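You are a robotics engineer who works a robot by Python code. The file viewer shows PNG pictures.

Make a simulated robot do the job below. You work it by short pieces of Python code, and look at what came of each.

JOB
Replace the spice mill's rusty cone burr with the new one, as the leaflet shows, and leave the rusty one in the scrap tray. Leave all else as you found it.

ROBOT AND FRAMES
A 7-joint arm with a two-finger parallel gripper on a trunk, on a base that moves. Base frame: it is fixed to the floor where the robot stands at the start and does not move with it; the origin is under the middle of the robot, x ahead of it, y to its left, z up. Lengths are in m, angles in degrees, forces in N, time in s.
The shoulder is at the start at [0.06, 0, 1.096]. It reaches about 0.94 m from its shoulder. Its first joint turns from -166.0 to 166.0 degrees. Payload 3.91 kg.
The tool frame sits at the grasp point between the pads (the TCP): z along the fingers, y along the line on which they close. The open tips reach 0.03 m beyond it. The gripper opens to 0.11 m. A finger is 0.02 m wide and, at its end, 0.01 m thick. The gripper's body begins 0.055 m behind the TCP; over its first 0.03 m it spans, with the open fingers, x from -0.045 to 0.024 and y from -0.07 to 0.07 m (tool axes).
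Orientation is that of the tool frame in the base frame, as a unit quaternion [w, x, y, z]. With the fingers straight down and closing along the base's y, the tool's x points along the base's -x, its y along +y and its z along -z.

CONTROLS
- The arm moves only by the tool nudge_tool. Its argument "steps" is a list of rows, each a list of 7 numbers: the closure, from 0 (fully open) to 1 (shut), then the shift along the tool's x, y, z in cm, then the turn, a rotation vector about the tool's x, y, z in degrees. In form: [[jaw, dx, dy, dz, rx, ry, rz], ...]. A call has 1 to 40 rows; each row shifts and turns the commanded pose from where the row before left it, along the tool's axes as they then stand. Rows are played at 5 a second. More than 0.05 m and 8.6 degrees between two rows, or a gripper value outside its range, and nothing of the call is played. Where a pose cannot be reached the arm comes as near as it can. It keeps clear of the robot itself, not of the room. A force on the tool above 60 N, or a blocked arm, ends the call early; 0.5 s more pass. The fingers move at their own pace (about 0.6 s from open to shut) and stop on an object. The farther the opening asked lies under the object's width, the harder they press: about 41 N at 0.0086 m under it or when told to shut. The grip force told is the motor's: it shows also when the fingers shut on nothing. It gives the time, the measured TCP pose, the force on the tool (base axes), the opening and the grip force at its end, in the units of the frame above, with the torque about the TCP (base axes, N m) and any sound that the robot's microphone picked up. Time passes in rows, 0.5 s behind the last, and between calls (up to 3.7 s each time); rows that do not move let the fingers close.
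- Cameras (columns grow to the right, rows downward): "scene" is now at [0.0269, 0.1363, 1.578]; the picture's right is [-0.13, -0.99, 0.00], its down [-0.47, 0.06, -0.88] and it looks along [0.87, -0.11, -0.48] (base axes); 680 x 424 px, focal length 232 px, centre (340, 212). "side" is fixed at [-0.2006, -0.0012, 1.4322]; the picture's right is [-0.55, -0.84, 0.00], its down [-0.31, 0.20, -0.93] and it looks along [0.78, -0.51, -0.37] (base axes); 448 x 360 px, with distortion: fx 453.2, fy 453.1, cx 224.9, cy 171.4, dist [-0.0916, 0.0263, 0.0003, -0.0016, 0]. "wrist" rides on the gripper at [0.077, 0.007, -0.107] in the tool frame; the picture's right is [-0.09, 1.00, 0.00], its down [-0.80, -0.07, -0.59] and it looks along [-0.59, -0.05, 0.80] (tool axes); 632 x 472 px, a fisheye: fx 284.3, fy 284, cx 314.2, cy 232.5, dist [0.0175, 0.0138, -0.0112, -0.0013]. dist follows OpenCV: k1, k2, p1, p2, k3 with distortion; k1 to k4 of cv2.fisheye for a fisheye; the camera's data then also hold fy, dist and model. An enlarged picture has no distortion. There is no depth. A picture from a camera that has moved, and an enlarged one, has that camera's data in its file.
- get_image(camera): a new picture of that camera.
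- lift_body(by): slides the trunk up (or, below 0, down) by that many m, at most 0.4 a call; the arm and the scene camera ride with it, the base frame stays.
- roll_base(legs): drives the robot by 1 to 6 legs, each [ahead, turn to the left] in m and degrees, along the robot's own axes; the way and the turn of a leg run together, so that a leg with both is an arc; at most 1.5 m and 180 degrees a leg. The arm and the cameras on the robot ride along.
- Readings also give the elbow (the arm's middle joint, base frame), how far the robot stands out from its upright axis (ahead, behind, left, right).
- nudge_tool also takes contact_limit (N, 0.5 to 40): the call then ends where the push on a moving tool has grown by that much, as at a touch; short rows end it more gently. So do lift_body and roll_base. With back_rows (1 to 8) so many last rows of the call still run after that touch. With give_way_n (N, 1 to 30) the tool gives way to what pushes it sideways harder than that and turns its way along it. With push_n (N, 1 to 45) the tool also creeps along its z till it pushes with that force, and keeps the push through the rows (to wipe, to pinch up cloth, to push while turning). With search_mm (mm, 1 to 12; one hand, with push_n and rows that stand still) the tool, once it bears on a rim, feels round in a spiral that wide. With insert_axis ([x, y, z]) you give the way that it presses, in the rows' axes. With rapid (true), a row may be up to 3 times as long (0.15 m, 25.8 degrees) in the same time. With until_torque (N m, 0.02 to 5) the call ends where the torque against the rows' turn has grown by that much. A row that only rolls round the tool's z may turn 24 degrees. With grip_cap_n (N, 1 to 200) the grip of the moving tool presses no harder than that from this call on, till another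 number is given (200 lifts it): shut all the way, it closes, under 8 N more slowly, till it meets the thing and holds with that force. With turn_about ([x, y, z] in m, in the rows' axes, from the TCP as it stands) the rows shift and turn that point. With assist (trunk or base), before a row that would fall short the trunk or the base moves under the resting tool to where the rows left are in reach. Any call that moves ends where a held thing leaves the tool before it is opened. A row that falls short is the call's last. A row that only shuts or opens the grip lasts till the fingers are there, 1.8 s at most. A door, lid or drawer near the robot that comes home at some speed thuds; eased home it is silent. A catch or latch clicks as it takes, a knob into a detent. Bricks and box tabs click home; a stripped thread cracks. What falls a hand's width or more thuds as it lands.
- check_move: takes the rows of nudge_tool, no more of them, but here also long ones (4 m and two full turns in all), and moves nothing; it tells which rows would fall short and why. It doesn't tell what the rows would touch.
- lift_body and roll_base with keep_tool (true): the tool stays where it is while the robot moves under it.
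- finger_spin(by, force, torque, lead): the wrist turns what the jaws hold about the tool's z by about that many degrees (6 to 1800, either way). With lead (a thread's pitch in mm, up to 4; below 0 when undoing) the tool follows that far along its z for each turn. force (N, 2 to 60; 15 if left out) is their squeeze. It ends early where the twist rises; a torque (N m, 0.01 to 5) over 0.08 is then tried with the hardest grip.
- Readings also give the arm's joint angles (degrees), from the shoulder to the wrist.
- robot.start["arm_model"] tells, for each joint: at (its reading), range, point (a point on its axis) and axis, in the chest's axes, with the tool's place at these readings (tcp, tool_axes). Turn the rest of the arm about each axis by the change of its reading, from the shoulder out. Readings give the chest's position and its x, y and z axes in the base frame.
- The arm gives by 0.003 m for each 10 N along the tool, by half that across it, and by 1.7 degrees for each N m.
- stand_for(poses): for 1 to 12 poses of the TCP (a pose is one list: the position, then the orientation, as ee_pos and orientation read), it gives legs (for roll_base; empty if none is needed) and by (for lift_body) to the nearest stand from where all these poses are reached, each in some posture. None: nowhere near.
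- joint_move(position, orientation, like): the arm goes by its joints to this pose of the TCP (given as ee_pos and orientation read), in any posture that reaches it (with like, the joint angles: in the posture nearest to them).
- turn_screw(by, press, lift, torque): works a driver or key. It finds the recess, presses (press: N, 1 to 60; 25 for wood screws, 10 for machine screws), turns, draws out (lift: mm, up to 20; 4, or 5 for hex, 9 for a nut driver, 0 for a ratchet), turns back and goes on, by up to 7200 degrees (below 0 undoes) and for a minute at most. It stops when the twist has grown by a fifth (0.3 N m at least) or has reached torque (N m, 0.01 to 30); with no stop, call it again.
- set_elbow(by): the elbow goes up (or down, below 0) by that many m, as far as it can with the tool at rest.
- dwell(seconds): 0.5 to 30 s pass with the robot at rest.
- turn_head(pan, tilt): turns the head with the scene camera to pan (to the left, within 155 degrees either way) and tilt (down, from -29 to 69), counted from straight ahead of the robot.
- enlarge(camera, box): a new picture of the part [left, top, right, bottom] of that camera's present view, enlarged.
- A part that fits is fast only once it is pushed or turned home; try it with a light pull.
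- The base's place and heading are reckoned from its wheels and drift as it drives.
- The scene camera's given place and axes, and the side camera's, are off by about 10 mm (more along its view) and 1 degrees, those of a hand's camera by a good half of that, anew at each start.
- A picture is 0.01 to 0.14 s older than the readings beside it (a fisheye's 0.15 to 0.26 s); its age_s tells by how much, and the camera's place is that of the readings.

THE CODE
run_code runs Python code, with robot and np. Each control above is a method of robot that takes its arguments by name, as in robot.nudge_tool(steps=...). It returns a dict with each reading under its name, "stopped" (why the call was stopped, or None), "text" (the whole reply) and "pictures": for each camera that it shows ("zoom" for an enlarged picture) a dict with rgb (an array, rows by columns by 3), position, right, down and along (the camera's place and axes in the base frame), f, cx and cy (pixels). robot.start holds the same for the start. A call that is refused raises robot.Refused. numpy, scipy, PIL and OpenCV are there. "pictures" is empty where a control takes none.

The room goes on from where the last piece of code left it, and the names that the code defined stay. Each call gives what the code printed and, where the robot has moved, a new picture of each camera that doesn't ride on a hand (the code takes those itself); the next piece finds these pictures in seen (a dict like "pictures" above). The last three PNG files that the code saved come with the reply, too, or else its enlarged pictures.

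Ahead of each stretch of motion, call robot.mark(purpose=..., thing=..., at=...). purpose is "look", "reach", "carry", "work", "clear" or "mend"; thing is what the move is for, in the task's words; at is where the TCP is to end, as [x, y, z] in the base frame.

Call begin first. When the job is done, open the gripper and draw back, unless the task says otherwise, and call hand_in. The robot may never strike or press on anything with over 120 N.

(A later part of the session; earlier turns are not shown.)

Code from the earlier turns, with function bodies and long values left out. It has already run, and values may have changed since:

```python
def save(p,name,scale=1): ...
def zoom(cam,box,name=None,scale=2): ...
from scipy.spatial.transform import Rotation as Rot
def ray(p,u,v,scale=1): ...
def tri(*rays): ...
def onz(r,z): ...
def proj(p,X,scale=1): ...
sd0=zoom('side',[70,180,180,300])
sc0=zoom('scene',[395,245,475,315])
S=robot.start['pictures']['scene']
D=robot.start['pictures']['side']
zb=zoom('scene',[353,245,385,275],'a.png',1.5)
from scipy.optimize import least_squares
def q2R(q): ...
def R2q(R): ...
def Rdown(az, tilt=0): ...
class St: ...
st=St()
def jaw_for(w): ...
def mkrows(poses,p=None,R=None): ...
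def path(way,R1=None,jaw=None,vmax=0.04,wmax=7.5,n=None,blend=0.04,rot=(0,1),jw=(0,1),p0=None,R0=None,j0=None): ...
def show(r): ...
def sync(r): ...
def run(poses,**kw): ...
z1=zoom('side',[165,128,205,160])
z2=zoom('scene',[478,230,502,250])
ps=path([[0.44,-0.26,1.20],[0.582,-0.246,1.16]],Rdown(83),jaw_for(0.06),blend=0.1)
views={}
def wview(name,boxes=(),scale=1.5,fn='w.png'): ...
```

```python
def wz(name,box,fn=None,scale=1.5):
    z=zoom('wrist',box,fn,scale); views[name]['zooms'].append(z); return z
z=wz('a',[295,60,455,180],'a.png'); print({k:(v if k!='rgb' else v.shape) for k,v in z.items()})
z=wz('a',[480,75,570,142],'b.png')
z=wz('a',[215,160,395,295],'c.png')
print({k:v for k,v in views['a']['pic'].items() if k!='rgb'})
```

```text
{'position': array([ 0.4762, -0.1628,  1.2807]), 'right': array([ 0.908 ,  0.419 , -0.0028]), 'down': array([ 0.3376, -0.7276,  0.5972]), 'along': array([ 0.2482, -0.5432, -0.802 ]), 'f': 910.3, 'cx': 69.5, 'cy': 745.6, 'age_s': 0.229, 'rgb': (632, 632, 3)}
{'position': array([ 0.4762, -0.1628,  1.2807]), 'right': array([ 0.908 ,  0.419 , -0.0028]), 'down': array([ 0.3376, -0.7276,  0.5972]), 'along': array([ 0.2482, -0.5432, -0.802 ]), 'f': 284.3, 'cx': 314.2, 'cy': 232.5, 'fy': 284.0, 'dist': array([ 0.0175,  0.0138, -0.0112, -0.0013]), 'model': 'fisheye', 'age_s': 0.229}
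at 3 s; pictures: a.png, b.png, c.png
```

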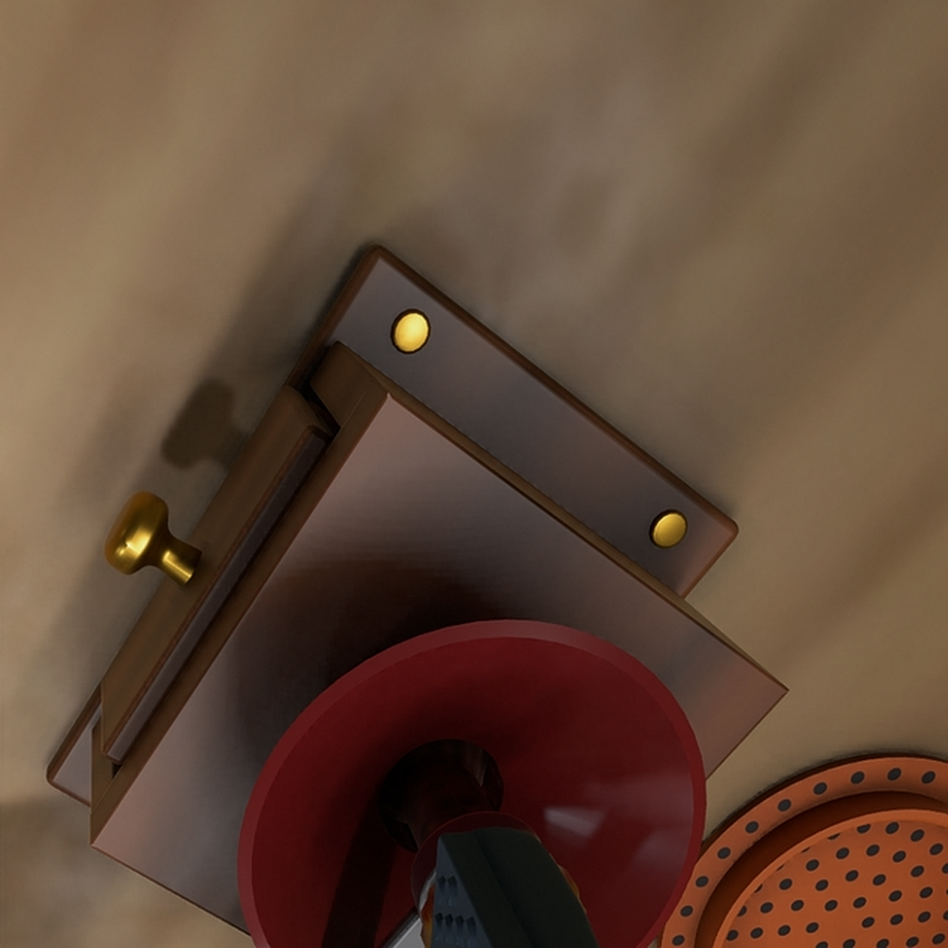

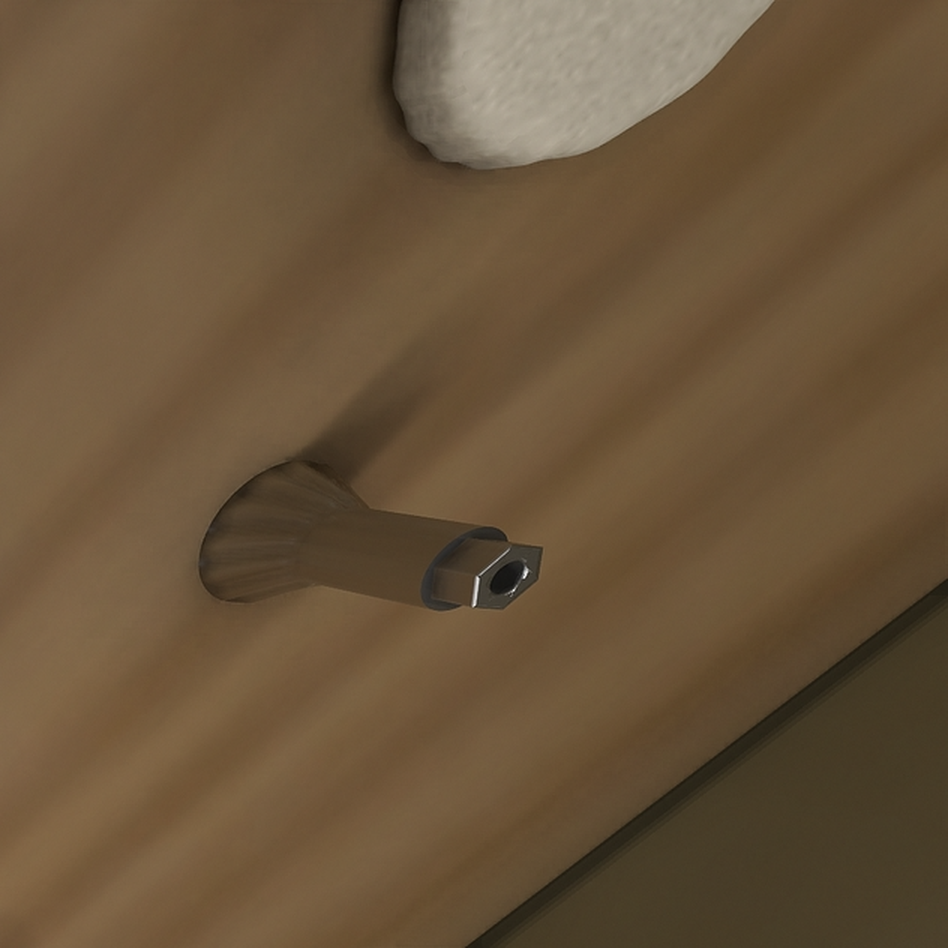

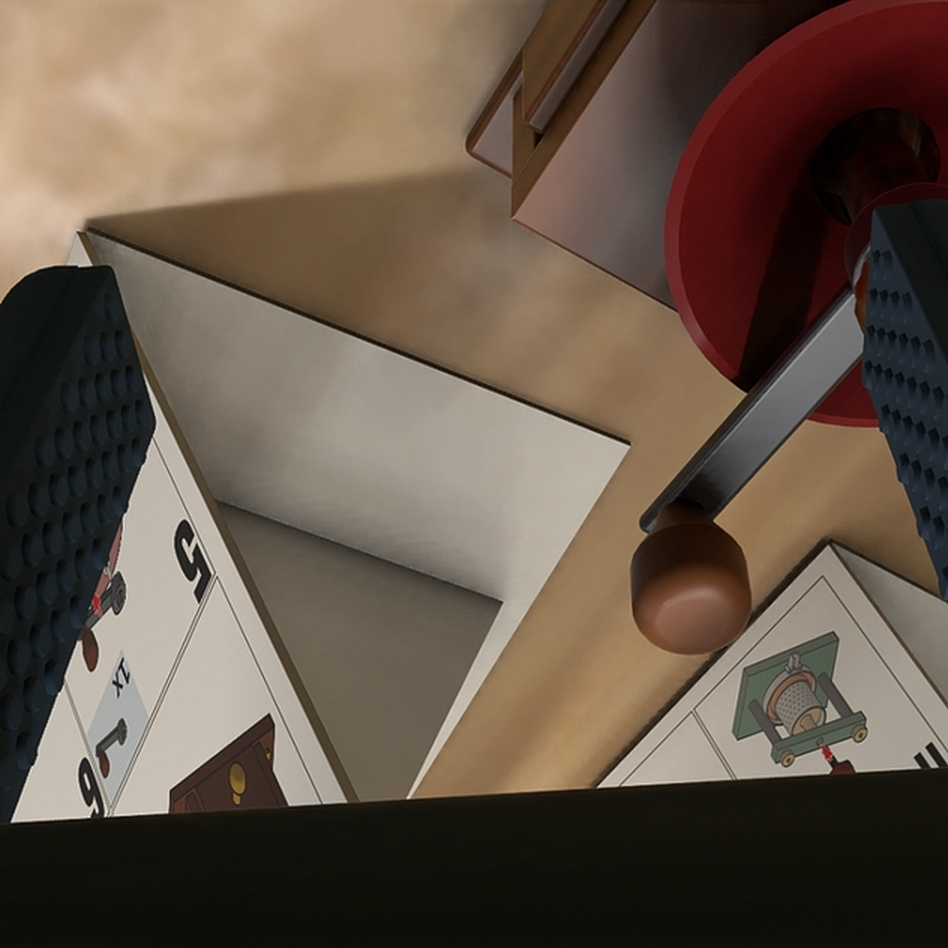

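```python
def camR(p): return np.c_[p['right'],p['down'],p['along']]
def ndir(p,u,v,scale):
    o,d=ray(p,u,v,scale); d=np.linalg.solve(camR(p),d); return d/np.linalg.norm(d)
def orth(M):
    U,_,Vt=np.linalg.svd(M); return U@Vt
obs=[]  # (cam kind, cam position, cam R, point, dir, sigma, stand)
STAND=[0]
def add(kind,p,scale,pts,sig=None,stand=None):
    for n,(u,v) in pts.items():
        s=sig if sig else 1.0/p['f']*0.8
        obs.append((kind,np.array(p['position'],float),orth(camR(p)),n,ndir(p,u,v,scale),max(s,0.0005),STAND[0] if stand is None else stand))
add('side',sd0,2,dict(nut=(347,116),FLtop=(230,452),FRtop=(587,371),BLtop=(165,290),screwFL=(209,636),screwFR=(619,530),screwBL=(163,498),leafBL=(736,391)))
add('scene',sc0,1.5,dict(nut=(487,148),FLtop=(345,423),FRtop=(661,421),BLtop=(262,204),screwFL=(277,530),screwFR=(634,526),screwBL=(222,360),leafBL=(717,377)))
add('scene',zb,1.5,dict(newtop=(520,180)))
Z=views['a']['zooms']
add('wrist',Z[0],1.5,dict(screwFL=(411,331),screwBL=(669,528),FLtop=(387,392),BLtop=(788,689),FRtop=(91,845)))
add('wrist',Z[1],1.5,dict(newtop=(508,576)))
add('wrist',Z[2],1.5,dict(FRtop=(512,218),leafBL=(630,443)))
add('side',z1,1,dict(leafTL=(140,178))); add('scene',z2,1,dict(leafTL=(247,192)))
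PT={}; CAL={k:np.zeros(6) for k in('wrist','scene','side')}
def corr(kind,pos,R,c=None):
    c=CAL[kind] if c is None else c
    return pos+R@c[:3],R@Rot.from_rotvec(c[3:]).as_matrix()
def bundle(extra=None,verbose=True):
    names=sorted({o[3] for o in obs if sum(1 for k in obs if k[3]==o[3] and np.linalg.norm(k[1]-o[1])>0.01)>0})
    for n in names:
        if n not in PT: PT[n]=tri(*[(o[1],o[2]@o[4]) for o in obs if o[3]==n])[0]
    kinds=['wrist','scene','side']; pri={'wrist':[.004]*3+[.008]*3,'scene':[.007,.007,.012]+[.013]*3,'side':[.007,.007,.012]+[.013]*3}
    use=[o for o in obs if o[3] in names]
    def res(x):
        C={k:x[6*i:6*i+6] for i,k in enumerate(kinds)}; P={n:x[18+3*i:21+3*i] for i,n in enumerate(names)}; out=[]
        for k,pos,R,n,d,s,_ in use:
            p2,R2=corr(k,pos,R,C[k]); v=R2.T@(P[n]-p2); v/=np.linalg.norm(v); out+=list(np.cross(v,d)/s)
        for k in kinds: out+=list(C[k]/pri[k])
        if extra: out+=list(extra(C,P))
        return np.array(out)
    x0=np.r_[np.concatenate([CAL[k] for k in kinds]),np.concatenate([PT[n] for n in names])]
    s=least_squares(res,x0,x_scale=0.01,loss='soft_l1',f_scale=2.0); x=s.x
    sd=np.sqrt(np.diag(np.linalg.inv(s.jac.T@s.jac)))
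    for i,k in enumerate(kinds):
        CAL[k]=x[6*i:6*i+6]
        if verbose: print(k,CAL[k][:3]*1000,np.degrees(CAL[k][3:]),'+-',sd[6*i:6*i+3]*1000)
    for i,n in enumerate(names):
        PT[n]=x[18+3*i:21+3*i]
        if verbose: print(n,PT[n],'+-',np.round(sd[18+3*i:21+3*i]*1000,1))
    e=np.linalg.norm(res(x)[:3*len(use)].reshape(-1,3),axis=1)
    print('rms',np.sqrt((e**2).mean()),[(use[i][0],use[i][3],round(e[i],1)) for i in np.argsort(-e)[:5]])
def level(C,P):
    o=[(P['FLtop'][2]-P['FRtop'][2])/.0003,(P['FLtop'][2]-P['BLtop'][2])/.0003,(P['screwFL'][2]-P['screwBL'][2])/.0003,(P['screwFL'][2]-P['screwFR'][2])/.0003]
    o+=list((P['nut'][:2]-(P['FRtop'][:2]+P['BLtop'][:2])/2)/.0005)
    return o
bundle(level)
```

```text
wrist [-1.4162 -0.4214  0.7791] [-0.1888  0.1332  0.2259] +- [3.7379 3.5285 3.7479]
scene [-2.9071 -6.0168 -1.0149] [-0.4346 -0.5059  0.2043] +- [4.8667 4.5566 7.1499]
side [-0.2542  1.8104  5.6327] [-0.0181 -0.1428 -0.466 ] +- [5.1434 4.8252 8.1511]
BLtop [ 0.6654 -0.1973  0.9668] +- [6.  4.4 5.9]
FLtop [ 0.5484 -0.1836  0.9668] +- [4.9 4.1 5.9]
FRtop [ 0.5347 -0.3006  0.9668] +- [4.9 4.8 5.9]
leafBL [ 0.6213 -0.3962  0.8836] +- [6.2 6.2 7.3]
leafTL [ 0.5797 -0.3962  1.1423] +- [5.7 5.7 4.6]
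newtop [ 0.7774 -0.0755  0.9574] +- [7.4 4.7 6.3]
nut [ 0.6001 -0.2487  1.0477] +- [5.4 4.5 5.1]
screwBL [ 0.6519 -0.1845  0.8919] +- [6.1 4.5 6.8]
screwFL [ 0.564  -0.1741  0.8919] +- [5.3 4.3 6.8]
screwFR [ 0.5472 -0.3139  0.8919] +- [5.4 5.2 6.8]
rms 0.5562846828333172 [('side', 'FLtop', np.float64(1.5)), ('side', 'nut', np.float64(0.9)), ('scene', 'FRtop', np.float64(0.8)), ('side', 'screwBL', np.float64(0.8)), ('scene', 'leafBL', np.float64(0.7))]
at 3 s; pictures: none, as the robot has not moved
```

```python
robot.mark(purpose='reach',thing='brass nut of the spice mill',at=[0.600,-0.249,1.066])
r=run(path([[0.600,-0.2487,1.15],[0.600,-0.2487,1.105]],Rdown(83.3),jaw_for(0.055),blend=0.05,rot=(0,0.9)))
wview('b')
```

```text
t 5.4 stopped None pos [0.6, -0.2467, 1.1048] az 83.11 z [-0.0013  0.0015 -1.    ] F [-0.6, 0.2, -0.3] M [0.02, 0.01, -0.02] w 0.0551 gf 0.0 
  q [-2.0, 42.9, -47.4, 73.1, 31.0, 76.9, 52.5] elbow [0.3377, -0.0156, 1.3581] chest [-0.0, -0.0008, 1.0968]
at 5 s; pictures: scene, side, w.png
```

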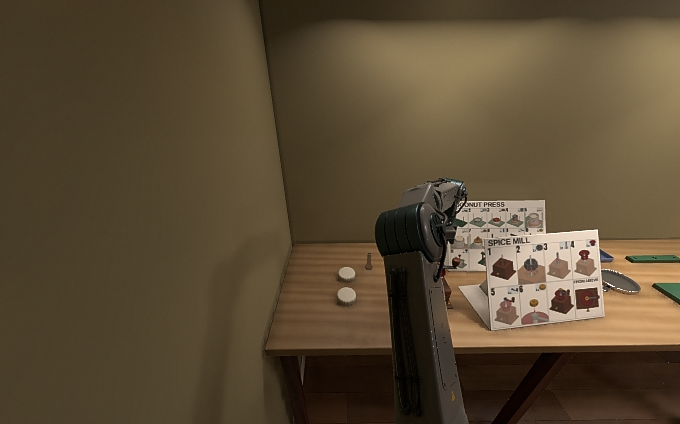

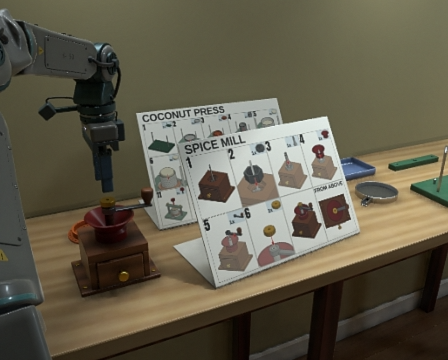

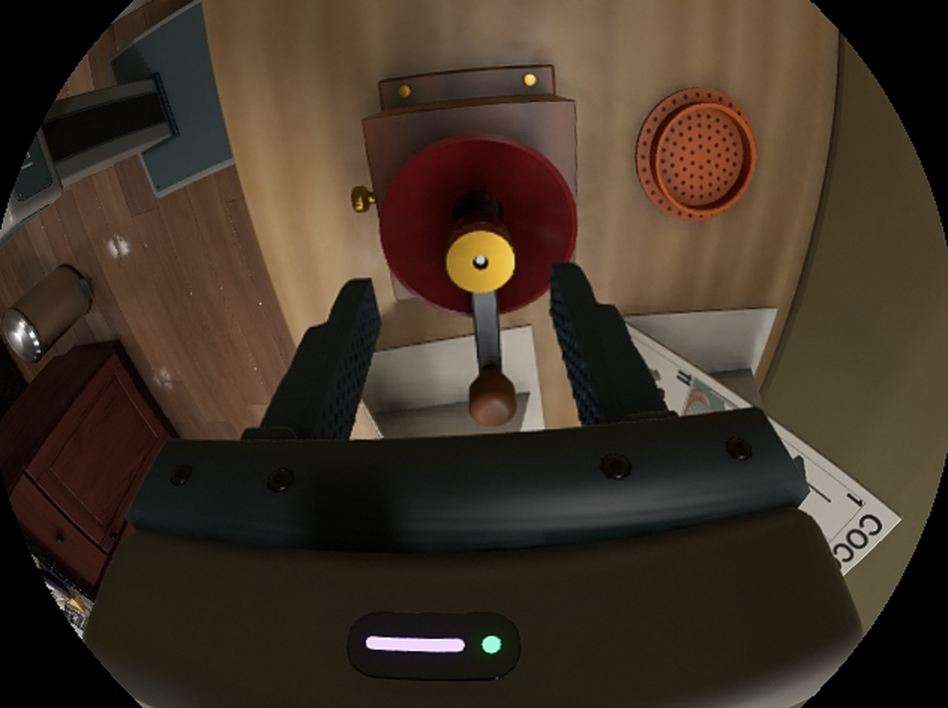

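```python
z=wz('b',[230,35,400,205],'a.png')
z=wz('b',[215,135,415,300],'b.png')
sb=zoom('side',[75,150,165,240],'c.png')
print({k:v for k,v in z.items() if k!='rgb'})
for k in 'ab':
    v=views[k]; p=v['pic']; print(v['R'].T@(p['position']-v['ee']), (v['R'].T@camR(p)).T)
p0=robot.start['pictures']; print(p0.keys())
```

```text
{'position': array([ 0.6172, -0.1709,  1.2115]), 'right': array([ 0.9785, -0.2064, -0.0001]), 'down': array([-0.1663, -0.7887,  0.5919]), 'along': array([-0.1223, -0.5792, -0.806 ]), 'f': 829.6, 'cx': 313.0, 'cy': 365.6, 'age_s': 0.245}
[ 0.0777  0.0069 -0.1063] [[-0.0867  0.9963 -0.001 ]
 [-0.8021 -0.0703 -0.5931]
 [-0.591  -0.0506  0.805 ]]
[ 0.0775  0.0078 -0.1066] [[-0.0874  0.9962 -0.0015]
 [-0.8022 -0.0713 -0.5929]
 [-0.5908 -0.0507  0.8053]]
dict_keys(['scene', 'wrist', 'side'])
at 5 s; pictures: a.png, b.png, c.png
```

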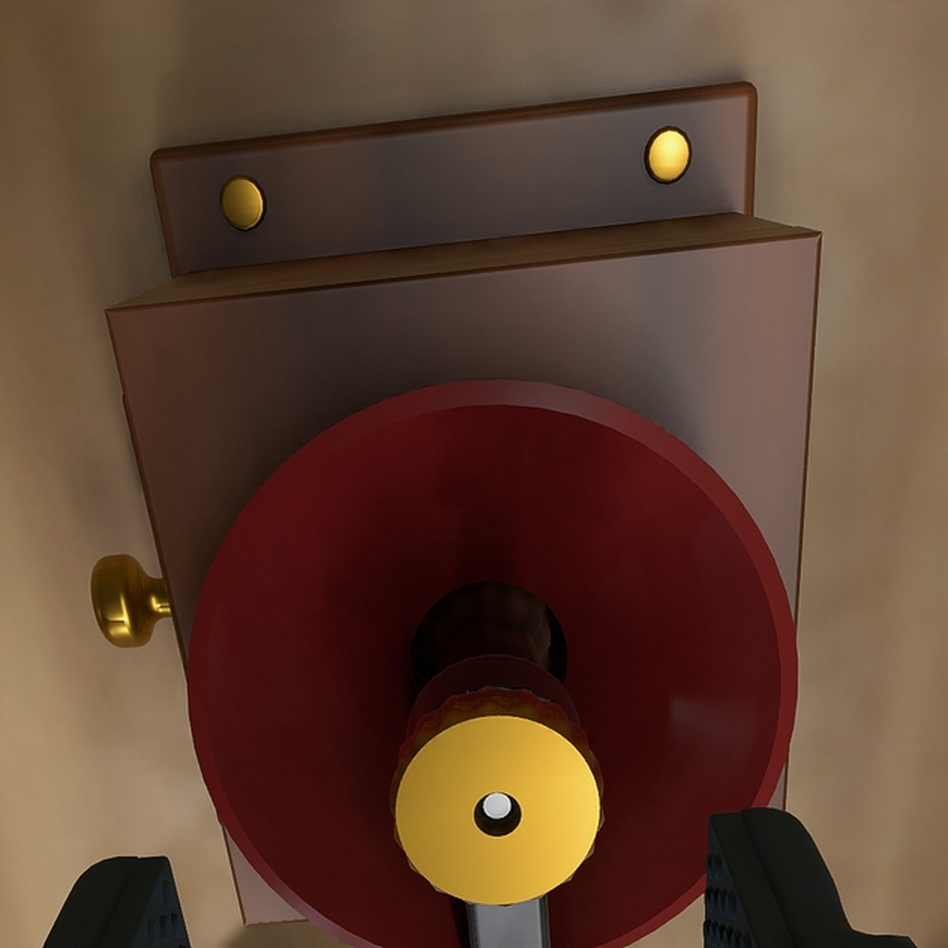

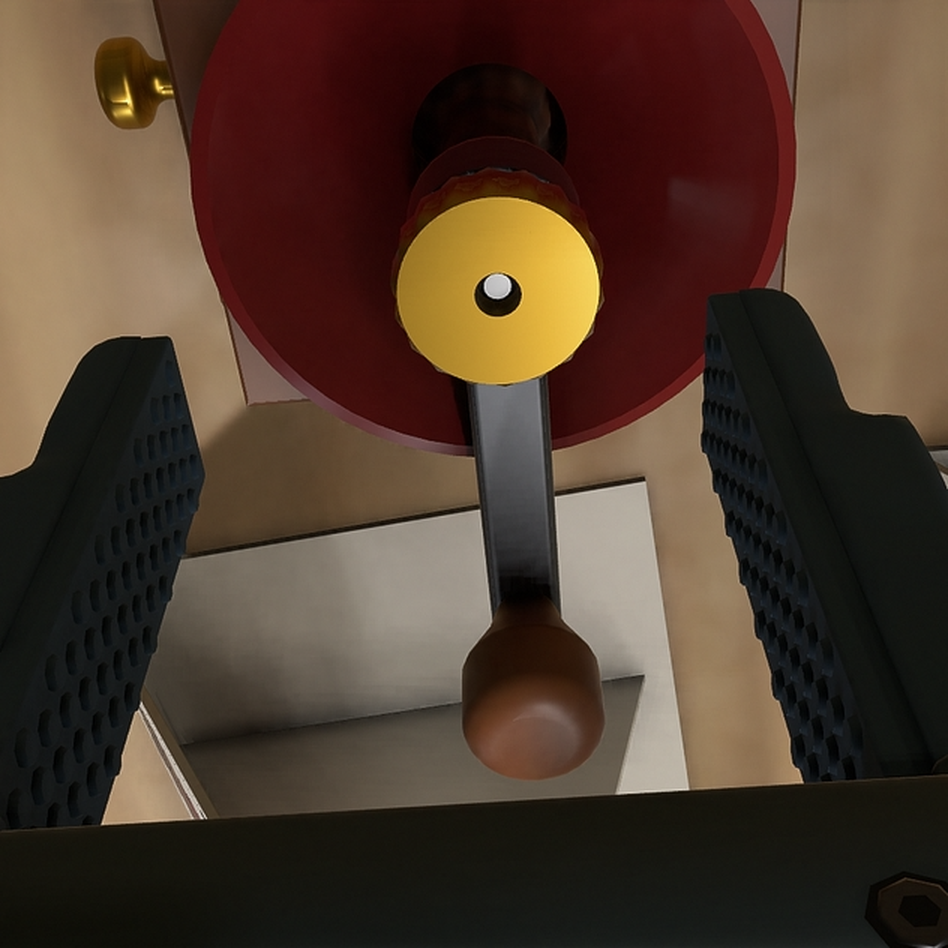

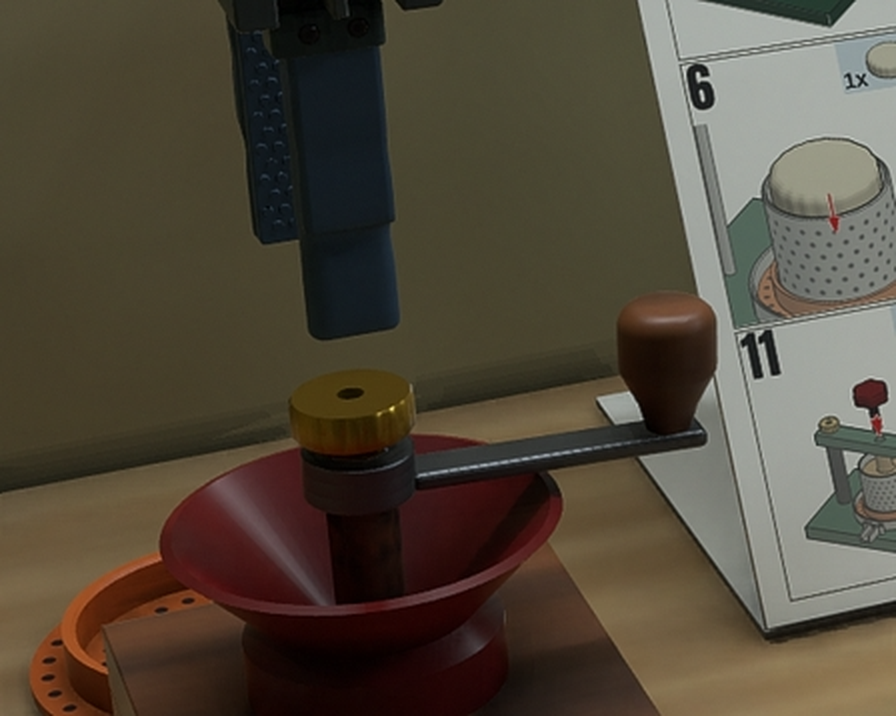

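```python
p=robot.start['pictures']['wrist']; R0=q2R(robot.start['orientation']); print(R0.T@(p['position']-np.array(robot.start['ee_pos'])),(R0.T@camR(p)).T)
Z=views['b']['zooms']
add('wrist',Z[0],1.5,dict(screwFL=(242,203),screwBL=(668,155),FLtop=(106,310),BLtop=(822,232),FRtop=(243,924),nut=(497.5,814)))
add('wrist',Z[1],1.5,dict(FRtop=(246,404),nut=(498,294.5),leafBL=(646,478)))
add('side',sb,2,dict(nut=(350,394),BLtop=(102,625)))
TC=np.array([0.0773,0.0072,-0.1066]); RC=orth(np.array([[-0.0872,0.9962,-0.001],[-0.8021,-0.0707,-0.593],[-0.5908,-0.051,0.8052]]).T)
fobs=[]
def addf(z,scale,w,pts):
    for (sx,sy),(u,v) in pts.items(): fobs.append((sx,sy,w,ndir(z,u,v,scale)))
addf(Z[1],1.5,0.0551,{(1,-1):(168,337),(-1,-1):(204,473),(1,1):(709,295),(-1,1):(701,448)})
for sx,sy,w,d in fobs:
    dd=RC@d; s=(0.03-TC[2])/dd[2]; print(sx,sy,TC+s*dd)
bundle(level)
p2,R2=corr('wrist',TC,RC)
for sx,sy,w,d in fobs:
    dd=R2@d; s=(0.03-p2[2])/dd[2]; print(sx,sy,p2+s*dd)
```

```text
[ 0.0779  0.0095 -0.1069] [[-0.0873  0.9962 -0.0007]
 [-0.801  -0.0706 -0.5945]
 [-0.5922 -0.0513  0.8041]]
1 -1 [ 0.012  -0.0351  0.03  ]
-1 -1 [-0.0077 -0.0349  0.03  ]
1 1 [0.0118 0.0301 0.03  ]
-1 1 [-0.0095  0.0296  0.03  ]
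wrist [1.44   1.8858 4.2201] [-0.3311  0.4446  0.2787] +- [1.3934 2.612  3.3274]
scene [-2.7825 -7.6713 -2.2806] [-0.3378 -0.6082  0.2111] +- [4.4315 4.477  5.5566]
side [ 0.1064 -0.3106  4.7157] [-0.0997 -0.1148 -0.4963] +- [4.4171 4.5374 6.0205]
BLtop [ 0.6738 -0.1996  0.963 ] +- [1.3 1.5 4.3]
FLtop [ 0.5552 -0.1859  0.9631] +- [1.1 1.4 4.3]
FRtop [ 0.5413 -0.3039  0.9631] +- [0.6 0.7 4.3]
leafBL [ 0.6306 -0.4016  0.8773] +- [0.8 0.8 5. ]
leafTL [ 0.5866 -0.4005  1.1405] +- [2.5 1.9 4.2]
newtop [ 0.7864 -0.0762  0.9542] +- [2.9 2.4 4.8]
nut [ 0.6074 -0.2516  1.0448] +- [0.9 1.1 4. ]
screwBL [ 0.6605 -0.1869  0.8868] +- [1.3 1.5 4.7]
screwFL [ 0.5714 -0.1765  0.8868] +- [1.1 1.4 4.6]
screwFR [ 0.5546 -0.3178  0.8868] +- [1.1 1.  4.6]
rms 0.6033278931002324 [('side', 'FLtop', np.float64(1.5)), ('wrist', 'FRtop', np.float64(1.2)), ('wrist', 'FLtop', np.float64(0.9)), ('side', 'BLtop', np.float64(0.9)), ('side', 'nut', np.float64(0.9))]
1 -1 [ 0.008  -0.0321  0.03  ]
-1 -1 [-0.0114 -0.032   0.03  ]
1 1 [0.0076 0.0321 0.03  ]
-1 1 [-0.0136  0.0317  0.03  ]
at 5 s; pictures: none, as the robot has not moved
```

```python
addf(views['a']['zooms'][2],1.5,0.0753,{(1,-1):(112,266),(-1,-1):(156,428),(1,1):(874,207)})
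for sx,sy,w,d in fobs:
    dd=R2@d; s=(0.03-p2[2])/dd[2]; print(sx,sy,w,p2+s*dd)
AM=robot.start['arm_model']
def fk(q,chest=None,axes=None):
    R=np.eye(3); t=np.zeros(3)
    for i in range(7):
        a=np.array(AM['axis'][i]); a/=np.linalg.norm(a); c=np.array(AM['point'][i]); Ri=Rot.from_rotvec(a*np.radians(q[i]-AM['at'][i])).as_matrix()
        t=R@(c-Ri@c)+t; R=R@Ri
    p=R@np.array(AM['tcp'])+t; Rt=R@np.array(AM['tool_axes']).T
    if chest is not None:
        A=np.eye(3) if axes is None else np.array(axes).T
        return np.array(chest)+A@p,A@Rt
    return p,Rt
print(fk(st.r['joint angles'],st.r['chest position'])[0],st.r['ee_pos'],st.p)
print(st.r['text'])
for i in range(2):
    g=robot.get_image(camera='wrist'); print(g.keys()); print(g['pictures']['wrist']['position'],g['pictures']['wrist']['along'],g['text'])
print(seen['scene']['position'],S['position'],seen['scene']['along'],S['along'])
zoom('wrist',[195,175,275,255],'a.png')
```

```text
1 -1 0.0551 [ 0.008  -0.0321  0.03  ]
-1 -1 0.0551 [-0.0114 -0.032   0.03  ]
1 1 0.0551 [0.0076 0.0321 0.03  ]
-1 1 0.0551 [-0.0136  0.0317  0.03  ]
1 -1 0.0753 [ 0.008  -0.0395  0.03  ]
-1 -1 0.0753 [-0.0124 -0.0399  0.03  ]
1 1 0.0753 [0.0075 0.0398 0.03  ]
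[ 0.6007 -0.2481  1.1046] [0.6, -0.2467, 1.1048] [ 0.6    -0.2487  1.105 ]
t: 5.4
ee_pos: [0.6, -0.2467, 1.1048]
orientation: [-0.001, 0.748, 0.663, 0.0]
contact_force: [-0.6, 0.2, -0.3]
moment: [0.02, 0.01, -0.02]
gripper_width: 0.0551
gripper_force: 0.0
joint angles: [-2.0, 42.9, -47.4, 73.1, 31.0, 76.9, 52.5]
elbow: [0.3377, -0.0156, 1.3581]
joints allow a turn about the tool's z of: [130.0, -250.0]
trunk travel left (down, up): [-0.541, 0.069]
robot x, y, heading: [0.0019, 0.002, -0.0]
stands out: [0.659, 0.25, 0.258, 0.303]
chest position: [-0.0, -0.0008, 1.0968]
chest axes: [[1.0, 0.0, -0.0001], [0.0, 1.0, 0.0], [0.0001, 0.0, 1.0]]
head pan, tilt: [-7.5, 28.5]
dict_keys(['stopped', 'text', 'taken', 'pictures'])
[ 0.6172 -0.1709  1.2115] [-0.1223 -0.5792 -0.806 ] taken
dict_keys(['stopped', 'text', 'taken', 'pictures'])
[ 0.6172 -0.1709  1.2115] [-0.1223 -0.5792 -0.806 ] taken
[0.0271 0.1364 1.5783] [0.0269 0.1363 1.578 ] [ 0.8709 -0.1149 -0.4779] [ 0.8709 -0.1149 -0.4778]
at 5 s; pictures: a.png
```

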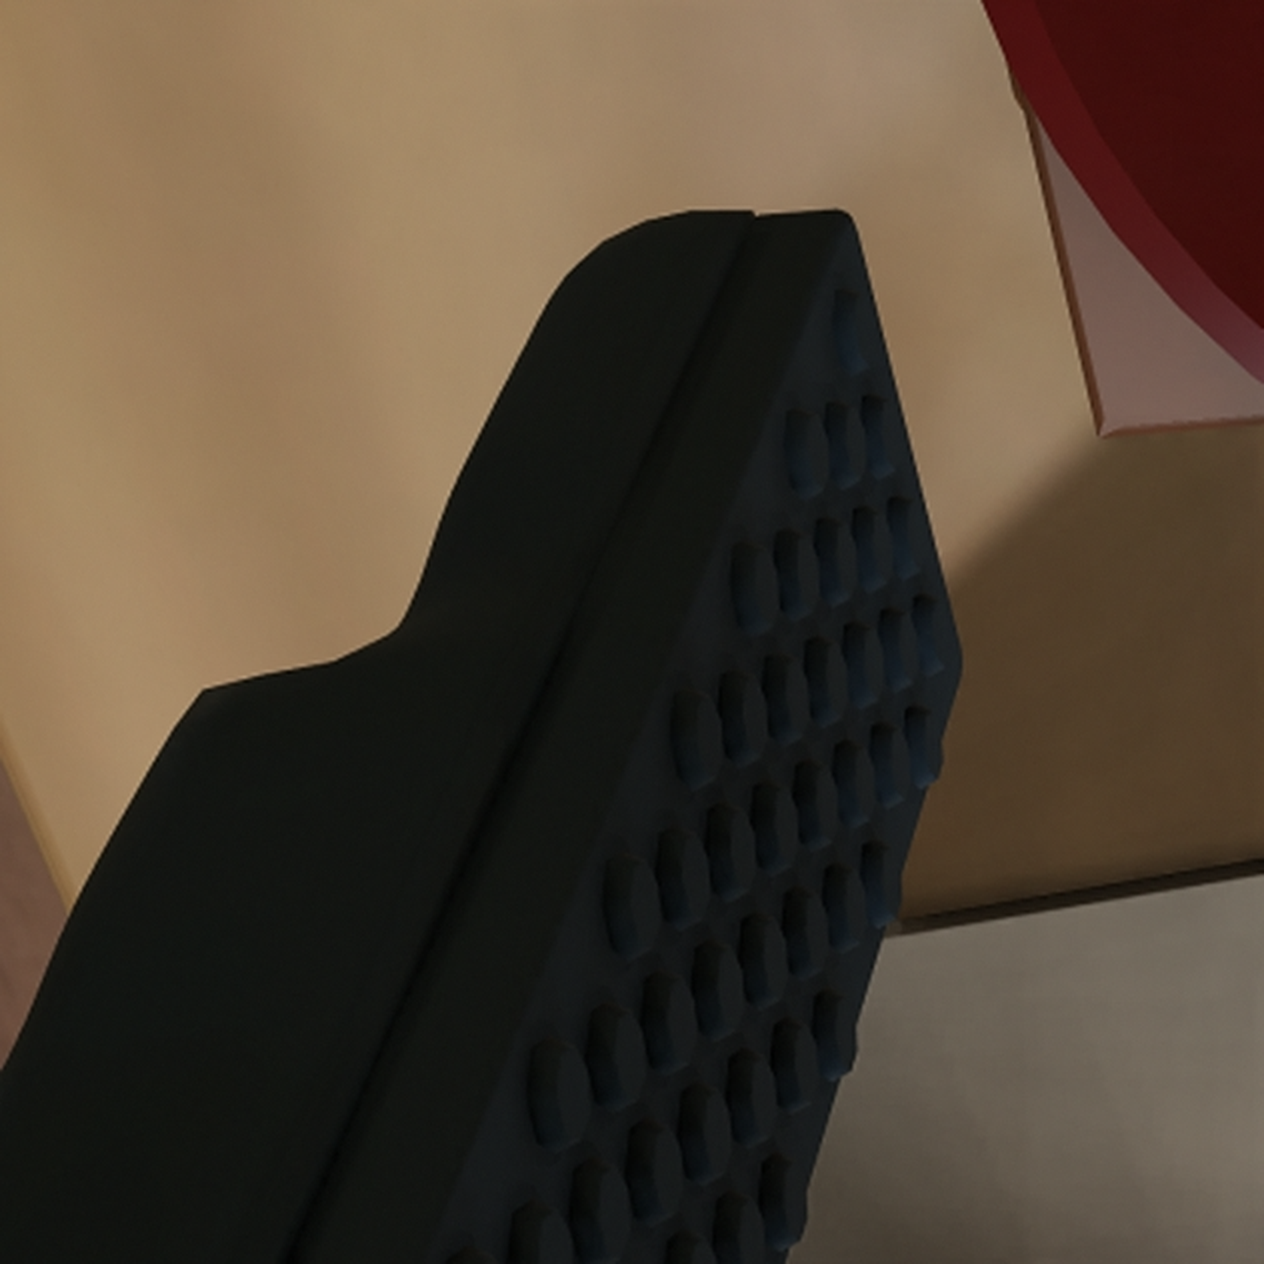

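```python
def intool(z,u,v,scale,zt=0.03):
    p2,R2=corr('wrist',TC,RC); dd=R2@ndir(z,u,v,scale); return p2+dd*(zt-p2[2])/dd[2]
ps=robot.start['pictures']['wrist']
print('start',intool(ps,307,287,1.5),intool(ps,620,262,1.5),intool(ps,319,327,1.5),intool(ps,617,307,1.5))
pa=views['a']['pic']; print('a',intool(pa,351,281,1.5),intool(pa,572,264,1.5))
pb=views['b']['pic']; print('b',intool(pb,371,279,1.5),intool(pb,553,264,1.5))
z=zoom('wrist',[195,175,275,255]); print(intool(z,850,212,2),intool(z,962,660,2))
z=zoom('wrist',[345,160,425,240],'a.png')
save(robot.get_image(camera='wrist')['pictures']['wrist'],'w.png',1.5)
```

```text
start [ 0.0076 -0.0573  0.03  ] [0.0071 0.0573 0.03  ] [-0.0103 -0.0577  0.03  ] [-0.012  0.058  0.03 ]
a [ 0.0079 -0.0397  0.03  ] [0.0072 0.0394 0.03  ]
b [ 0.0078 -0.0321  0.03  ] [0.0076 0.0326 0.03  ]
[ 0.008  -0.0318  0.03  ] [-0.0116 -0.0319  0.03  ]
at 5 s; pictures: a.png, w.png
```

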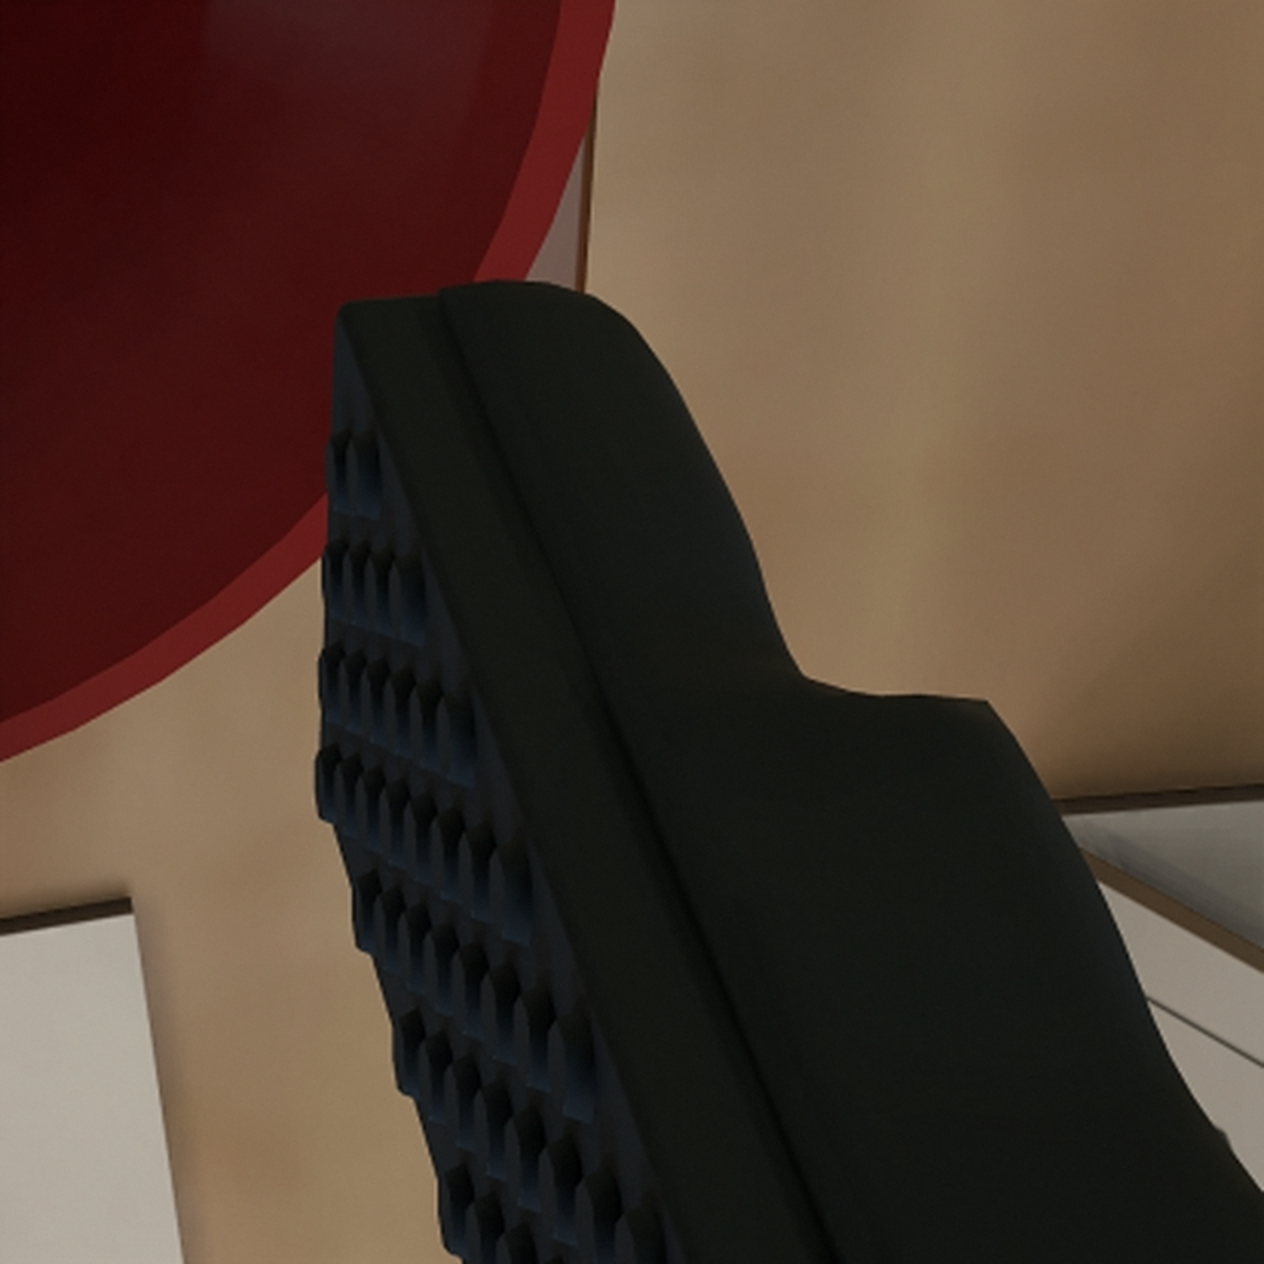

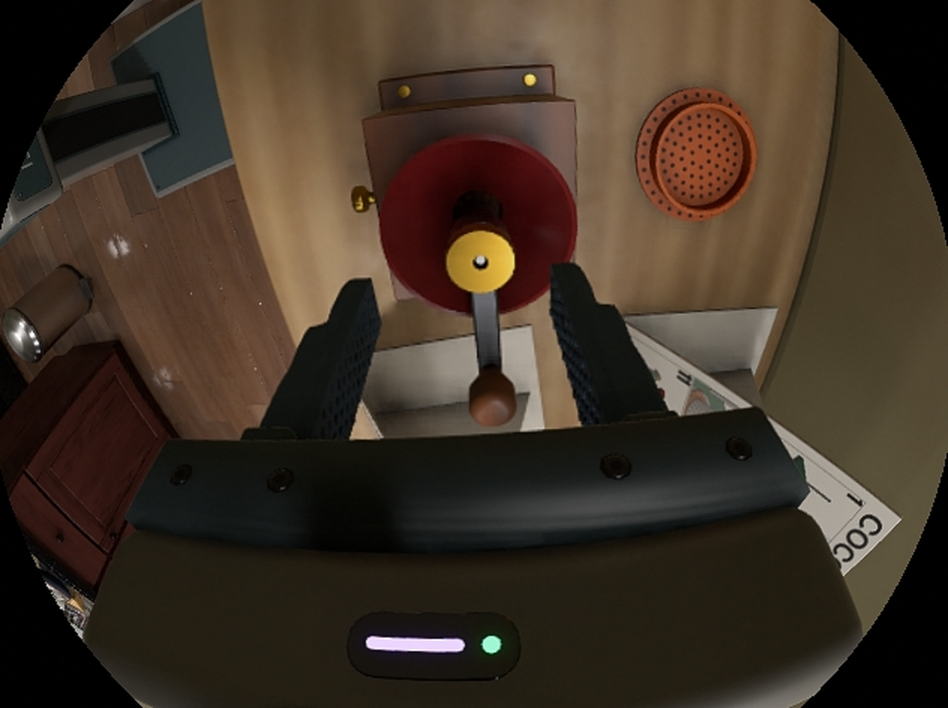

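```python
r=robot.dwell(seconds=0.5); st.r=r; show(r)
wview('b2',fn=None); print({k:v for k,v in views['b2']['pic'].items() if k in('position','along','age_s')})
z=wz('b2',[230,35,400,205],'a.png')
z=wz('b2',[215,135,415,300],'b.png')
print(fk(st.r['joint angles'],st.r['chest position'])[0])
v=views['b2']; p=v['pic']; print(v['R'].T@(p['position']-v['ee']))
```

```text
t 5.9 stopped None pos [0.5999, -0.2467, 1.105] az 83.11 z [-0.0013  0.0015 -1.    ] F [-0.3, 1.0, -0.3] M [0.02, 0.03, -0.02] w 0.0551 gf 0.0 
  q [-2.0, 42.9, -47.4, 73.1, 31.0, 77.0, 52.5] elbow [0.3377, -0.0156, 1.3581] chest [-0.0, -0.0008, 1.0968]
{'position': array([ 0.6171, -0.1709,  1.2117]), 'along': array([-0.122 , -0.5793, -0.806 ]), 'age_s': 0.22}
[ 0.6005 -0.2478  1.1046]
[ 0.0775  0.0078 -0.1066]
at 6 s; pictures: scene, side, a.png, b.png
```

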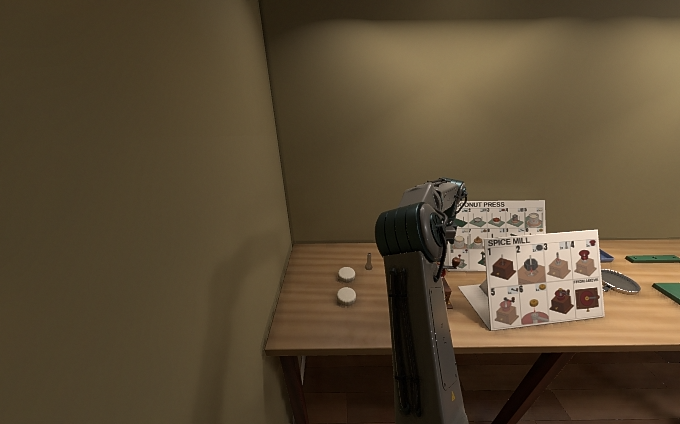

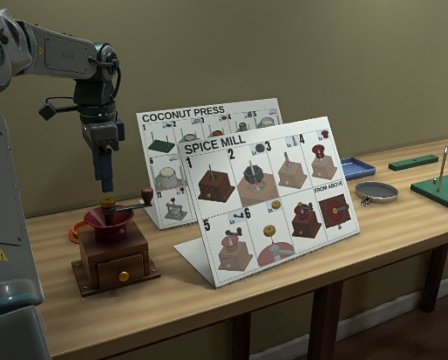

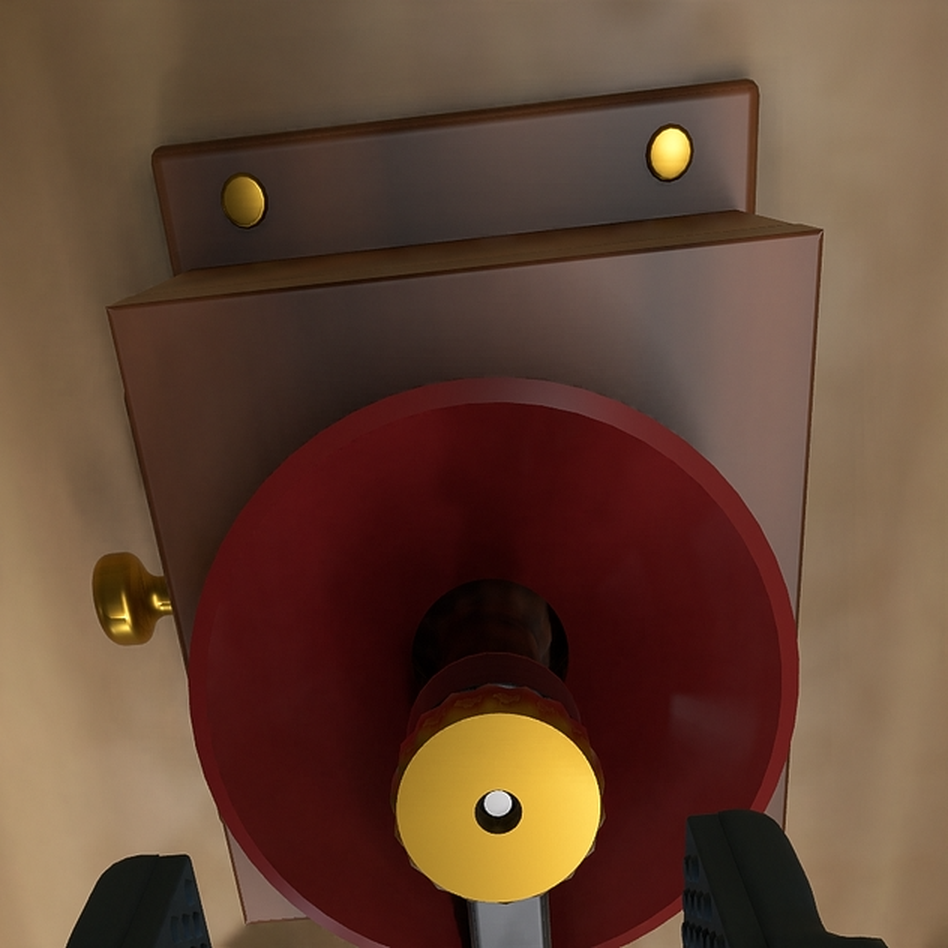

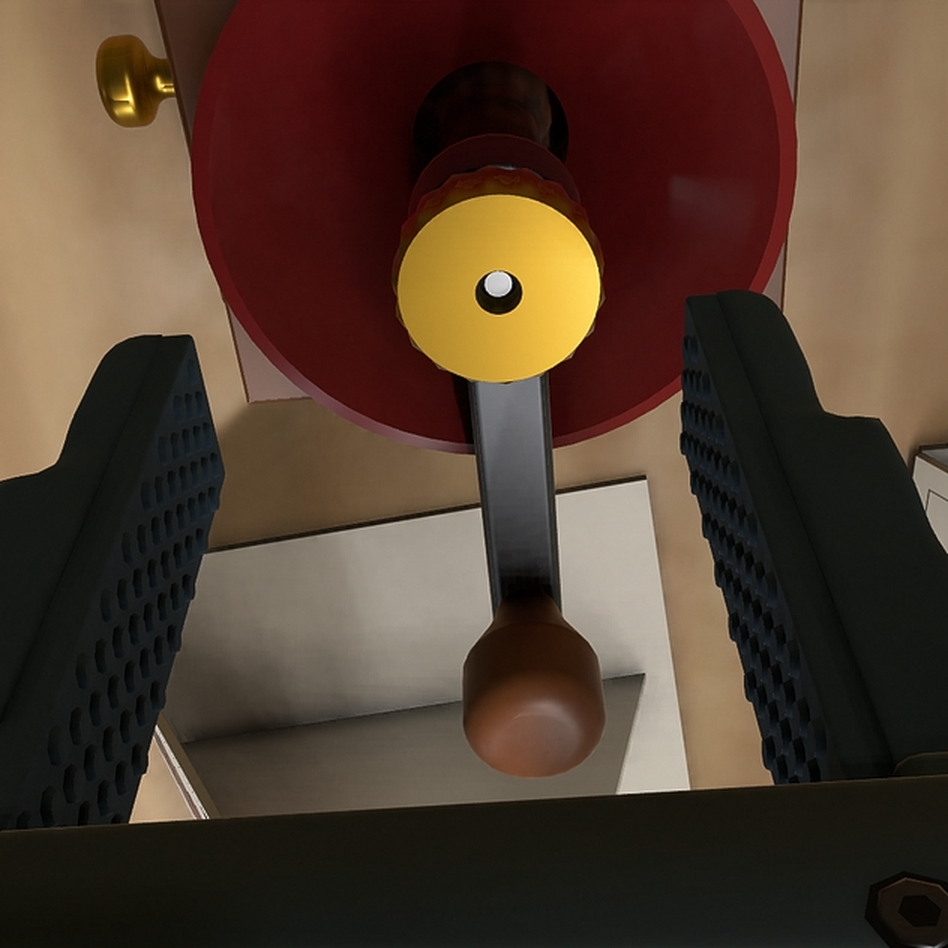

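```python
Z=views['b2']['zooms']
pb=views['b']['pic']['position']
obs[:]=[o for o in obs if not (o[0]=='wrist' and np.linalg.norm(o[1]-pb)<1e-3)]
add('wrist',Z[0],1.5,dict(screwFL=(244,200),screwBL=(669.5,153),FLtop=(107,307.5),BLtop=(824,229.5),FRtop=(245,922),nut=(498.5,811.5)))
add('wrist',Z[1],1.5,dict(FRtop=(248,402),nut=(499,292),leafBL=(647,476)))
fobs[:]=[f for f in fobs if f[2]!=0.0551]
addf(Z[1],1.5,0.0550,{(1,-1):(191,335),(-1,-1):(226,472),(1,1):(687,297),(-1,1):(680,450)})
fobs[:]=[f for f in fobs if f[2]!=0.0753]
addf(ps,1.5,0.11,{(1,-1):(307,287),(1,1):(620,262)})
TC=np.array([0.0773,0.0073,-0.1067])
VP={}; EX={'d':np.array([0.001,0.010])}
def vkey(o): return tuple(np.round(o[1],4))
def bundle(extra=None,verbose=True,only=None):
    use=[o for o in obs if only is None or o[6] in only]
    names=sorted({o[3] for o in use if any(k[3]==o[3] and np.linalg.norm(k[1]-o[1])>0.01 for k in use)})
    use=[o for o in use if o[3] in names]
    for n in names:
        if n not in PT: PT[n]=tri(*[(o[1],o[2]@o[4]) for o in use if o[3]==n])[0]
    kinds=['wrist','scene','side']; pri={'wrist':[.004]*3+[.008]*3,'scene':[.007,.007,.012]+[.013]*3,'side':[.007,.007,.012]+[.013]*3}
    vk=sorted({vkey(o) for o in use if o[0]=='wrist'}); nv=len(vk); o0=20+6*nv
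    def res(x):
        C={k:x[6*i:6*i+6] for i,k in enumerate(kinds)}; V={k:x[20+6*i:26+6*i] for i,k in enumerate(vk)}
        P={n:x[o0+3*i:o0+3+3*i] for i,n in enumerate(names)}; out=[]; cache={}
        for o in use:
            k,pos,R,n,d,s,_=o; key=(k,vkey(o))
            if key not in cache: cache[key]=corr(k,pos,R,C[k]+(V[vkey(o)] if k=='wrist' else 0))
            p2,R2=cache[key]; v=R2.T@(P[n]-p2); v/=np.linalg.norm(v); out+=list(np.cross(v,d)/s)
        p2,R2=corr('wrist',TC,RC,C['wrist'])
        for sx,sy,w,d in fobs:
            v=R2.T@(np.array([sx*x[19],sy*(w/2+x[18]),0.03])-p2); v/=np.linalg.norm(v); out+=list(np.cross(v,d)/(0.002 if w<0.1 else 0.003))
        out+=[(x[18]-0.001)/0.001,(x[19]-0.01)/0.0005]
        for k in kinds: out+=list(C[k]/pri[k])
        for k in vk: out+=list(V[k]/([.0008]*3+[.0015]*3))
        if extra: out+=list(extra(C,P))
        return np.array(out)
    x0=np.r_[np.concatenate([CAL[k] for k in kinds]),EX['d'],np.concatenate([VP.get(k,np.zeros(6)) for k in vk]),np.concatenate([PT[n] for n in names])]
    s=least_squares(res,x0,x_scale=0.01,loss='soft_l1',f_scale=2.0); x=s.x
    sd=np.sqrt(np.diag(np.linalg.inv(s.jac.T@s.jac))); EX['d']=x[18:20]
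    for i,k in enumerate(kinds):
        CAL[k]=x[6*i:6*i+6]
        if verbose: print(k,CAL[k][:3]*1000,np.degrees(CAL[k][3:]),'+-',sd[6*i:6*i+3]*1000)
    for i,k in enumerate(vk):
        VP[k]=x[20+6*i:26+6*i]
        if verbose: print(' view',k,np.round(VP[k][:3]*1000,1),np.round(np.degrees(VP[k][3:]),2))
    for i,n in enumerate(names):
        PT[n]=x[o0+3*i:o0+3+3*i]
        if verbose: print(n,PT[n],'+-',np.round(sd[o0+3*i:o0+3+3*i]*1000,1))
    e=np.linalg.norm(res(x)[:3*(len(use)+len(fobs))].reshape(-1,3),axis=1)
    print('pad',EX['d'],'finger res',np.round(e[len(use):],1)); e=e[:len(use)]
    print('rms',np.sqrt((e**2).mean()),[(use[i][0],use[i][3],float(round(e[i],1))) for i in np.argsort(-e)[:5]])
bundle(level)
def cpic(kind,p):
    c=CAL[kind]+(VP.get(tuple(np.round(p['position'],4)),0) if kind=='wrist' else 0)
    pos,R=corr(kind,np.array(p['position'],float),orth(camR(p)),c); q=dict(p); q.update(position=pos,right=R[:,0],down=R[:,1],along=R[:,2]); return q
def tpic(p):
    pos,R=corr('wrist',TC,RC); q=dict(p); q.update(position=pos,right=R[:,0],down=R[:,1],along=R[:,2]); return q
def toolpose(p):
    a=cpic('wrist',p); b=tpic(p); R=camR(a)@camR(b).T; return a['position']-R@b['position'],R
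tp,tR=toolpose(Z[0]); print(tp,tR[:,2],'nut in tool',tR.T@(PT['nut']-tp))
```

```text
wrist [ 0.9529 -0.5926  5.2254] [-0.3836  0.5617 -0.081 ] +- [0.5667 0.5509 1.6633]
scene [-1.7161 -5.9241 -4.2525] [-0.4301 -0.8565  0.0486] +- [3.7532 3.9047 5.1586]
side [2.8906 0.6939 3.5793] [-0.1674 -0.3251 -0.6482] +- [4.158  4.0218 5.7188]
 view (np.float64(0.4762), np.float64(-0.1628), np.float64(1.2807)) [ 0.3  0.  -0.1] [-0.    0.02  0.05]
 view (np.float64(0.6171), np.float64(-0.1709), np.float64(1.2117)) [-0.2  0.   0.2] [-0.01 -0.   -0.02]
BLtop [ 0.6734 -0.1978  0.96  ] +- [1.2 1.2 2.3]
FLtop [ 0.5544 -0.1848  0.9601] +- [0.8 1.1 2.3]
FRtop [ 0.5413 -0.3033  0.9601] +- [0.8 1.3 2.3]
leafBL [ 0.6314 -0.4009  0.8738] +- [1.4 2.  3.1]
leafTL [ 0.5874 -0.3997  1.138 ] +- [2.5 2.4 2.2]
newtop [ 0.7853 -0.0736  0.9511] +- [2.6 1.7 3. ]
nut [ 0.6072 -0.2503  1.0421] +- [0.8 1.1 1.9]
screwBL [ 0.6598 -0.1852  0.8837] +- [1.3 1.3 2.8]
screwFL [ 0.5705 -0.1753  0.8837] +- [0.9 1.2 2.7]
screwFR [ 0.5545 -0.317   0.8837] +- [1.3 1.6 2.8]
pad [0.0013 0.01  ] finger res [0.5 2.3 0.7 2.1 0.9 0.4]
rms 0.5561760097341808 [('side', 'FLtop', 1.4), ('side', 'BLtop', 1.1), ('scene', 'FRtop', 0.9), ('wrist', 'FRtop', 0.9), ('side', 'nut', 0.9)]
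[ 0.6003 -0.2468  1.1047] [-0.0009  0.0014 -1.    ] nut in tool [-0.0028  0.0073  0.0626]
at 6 s; pictures: none, as the robot has not moved
```

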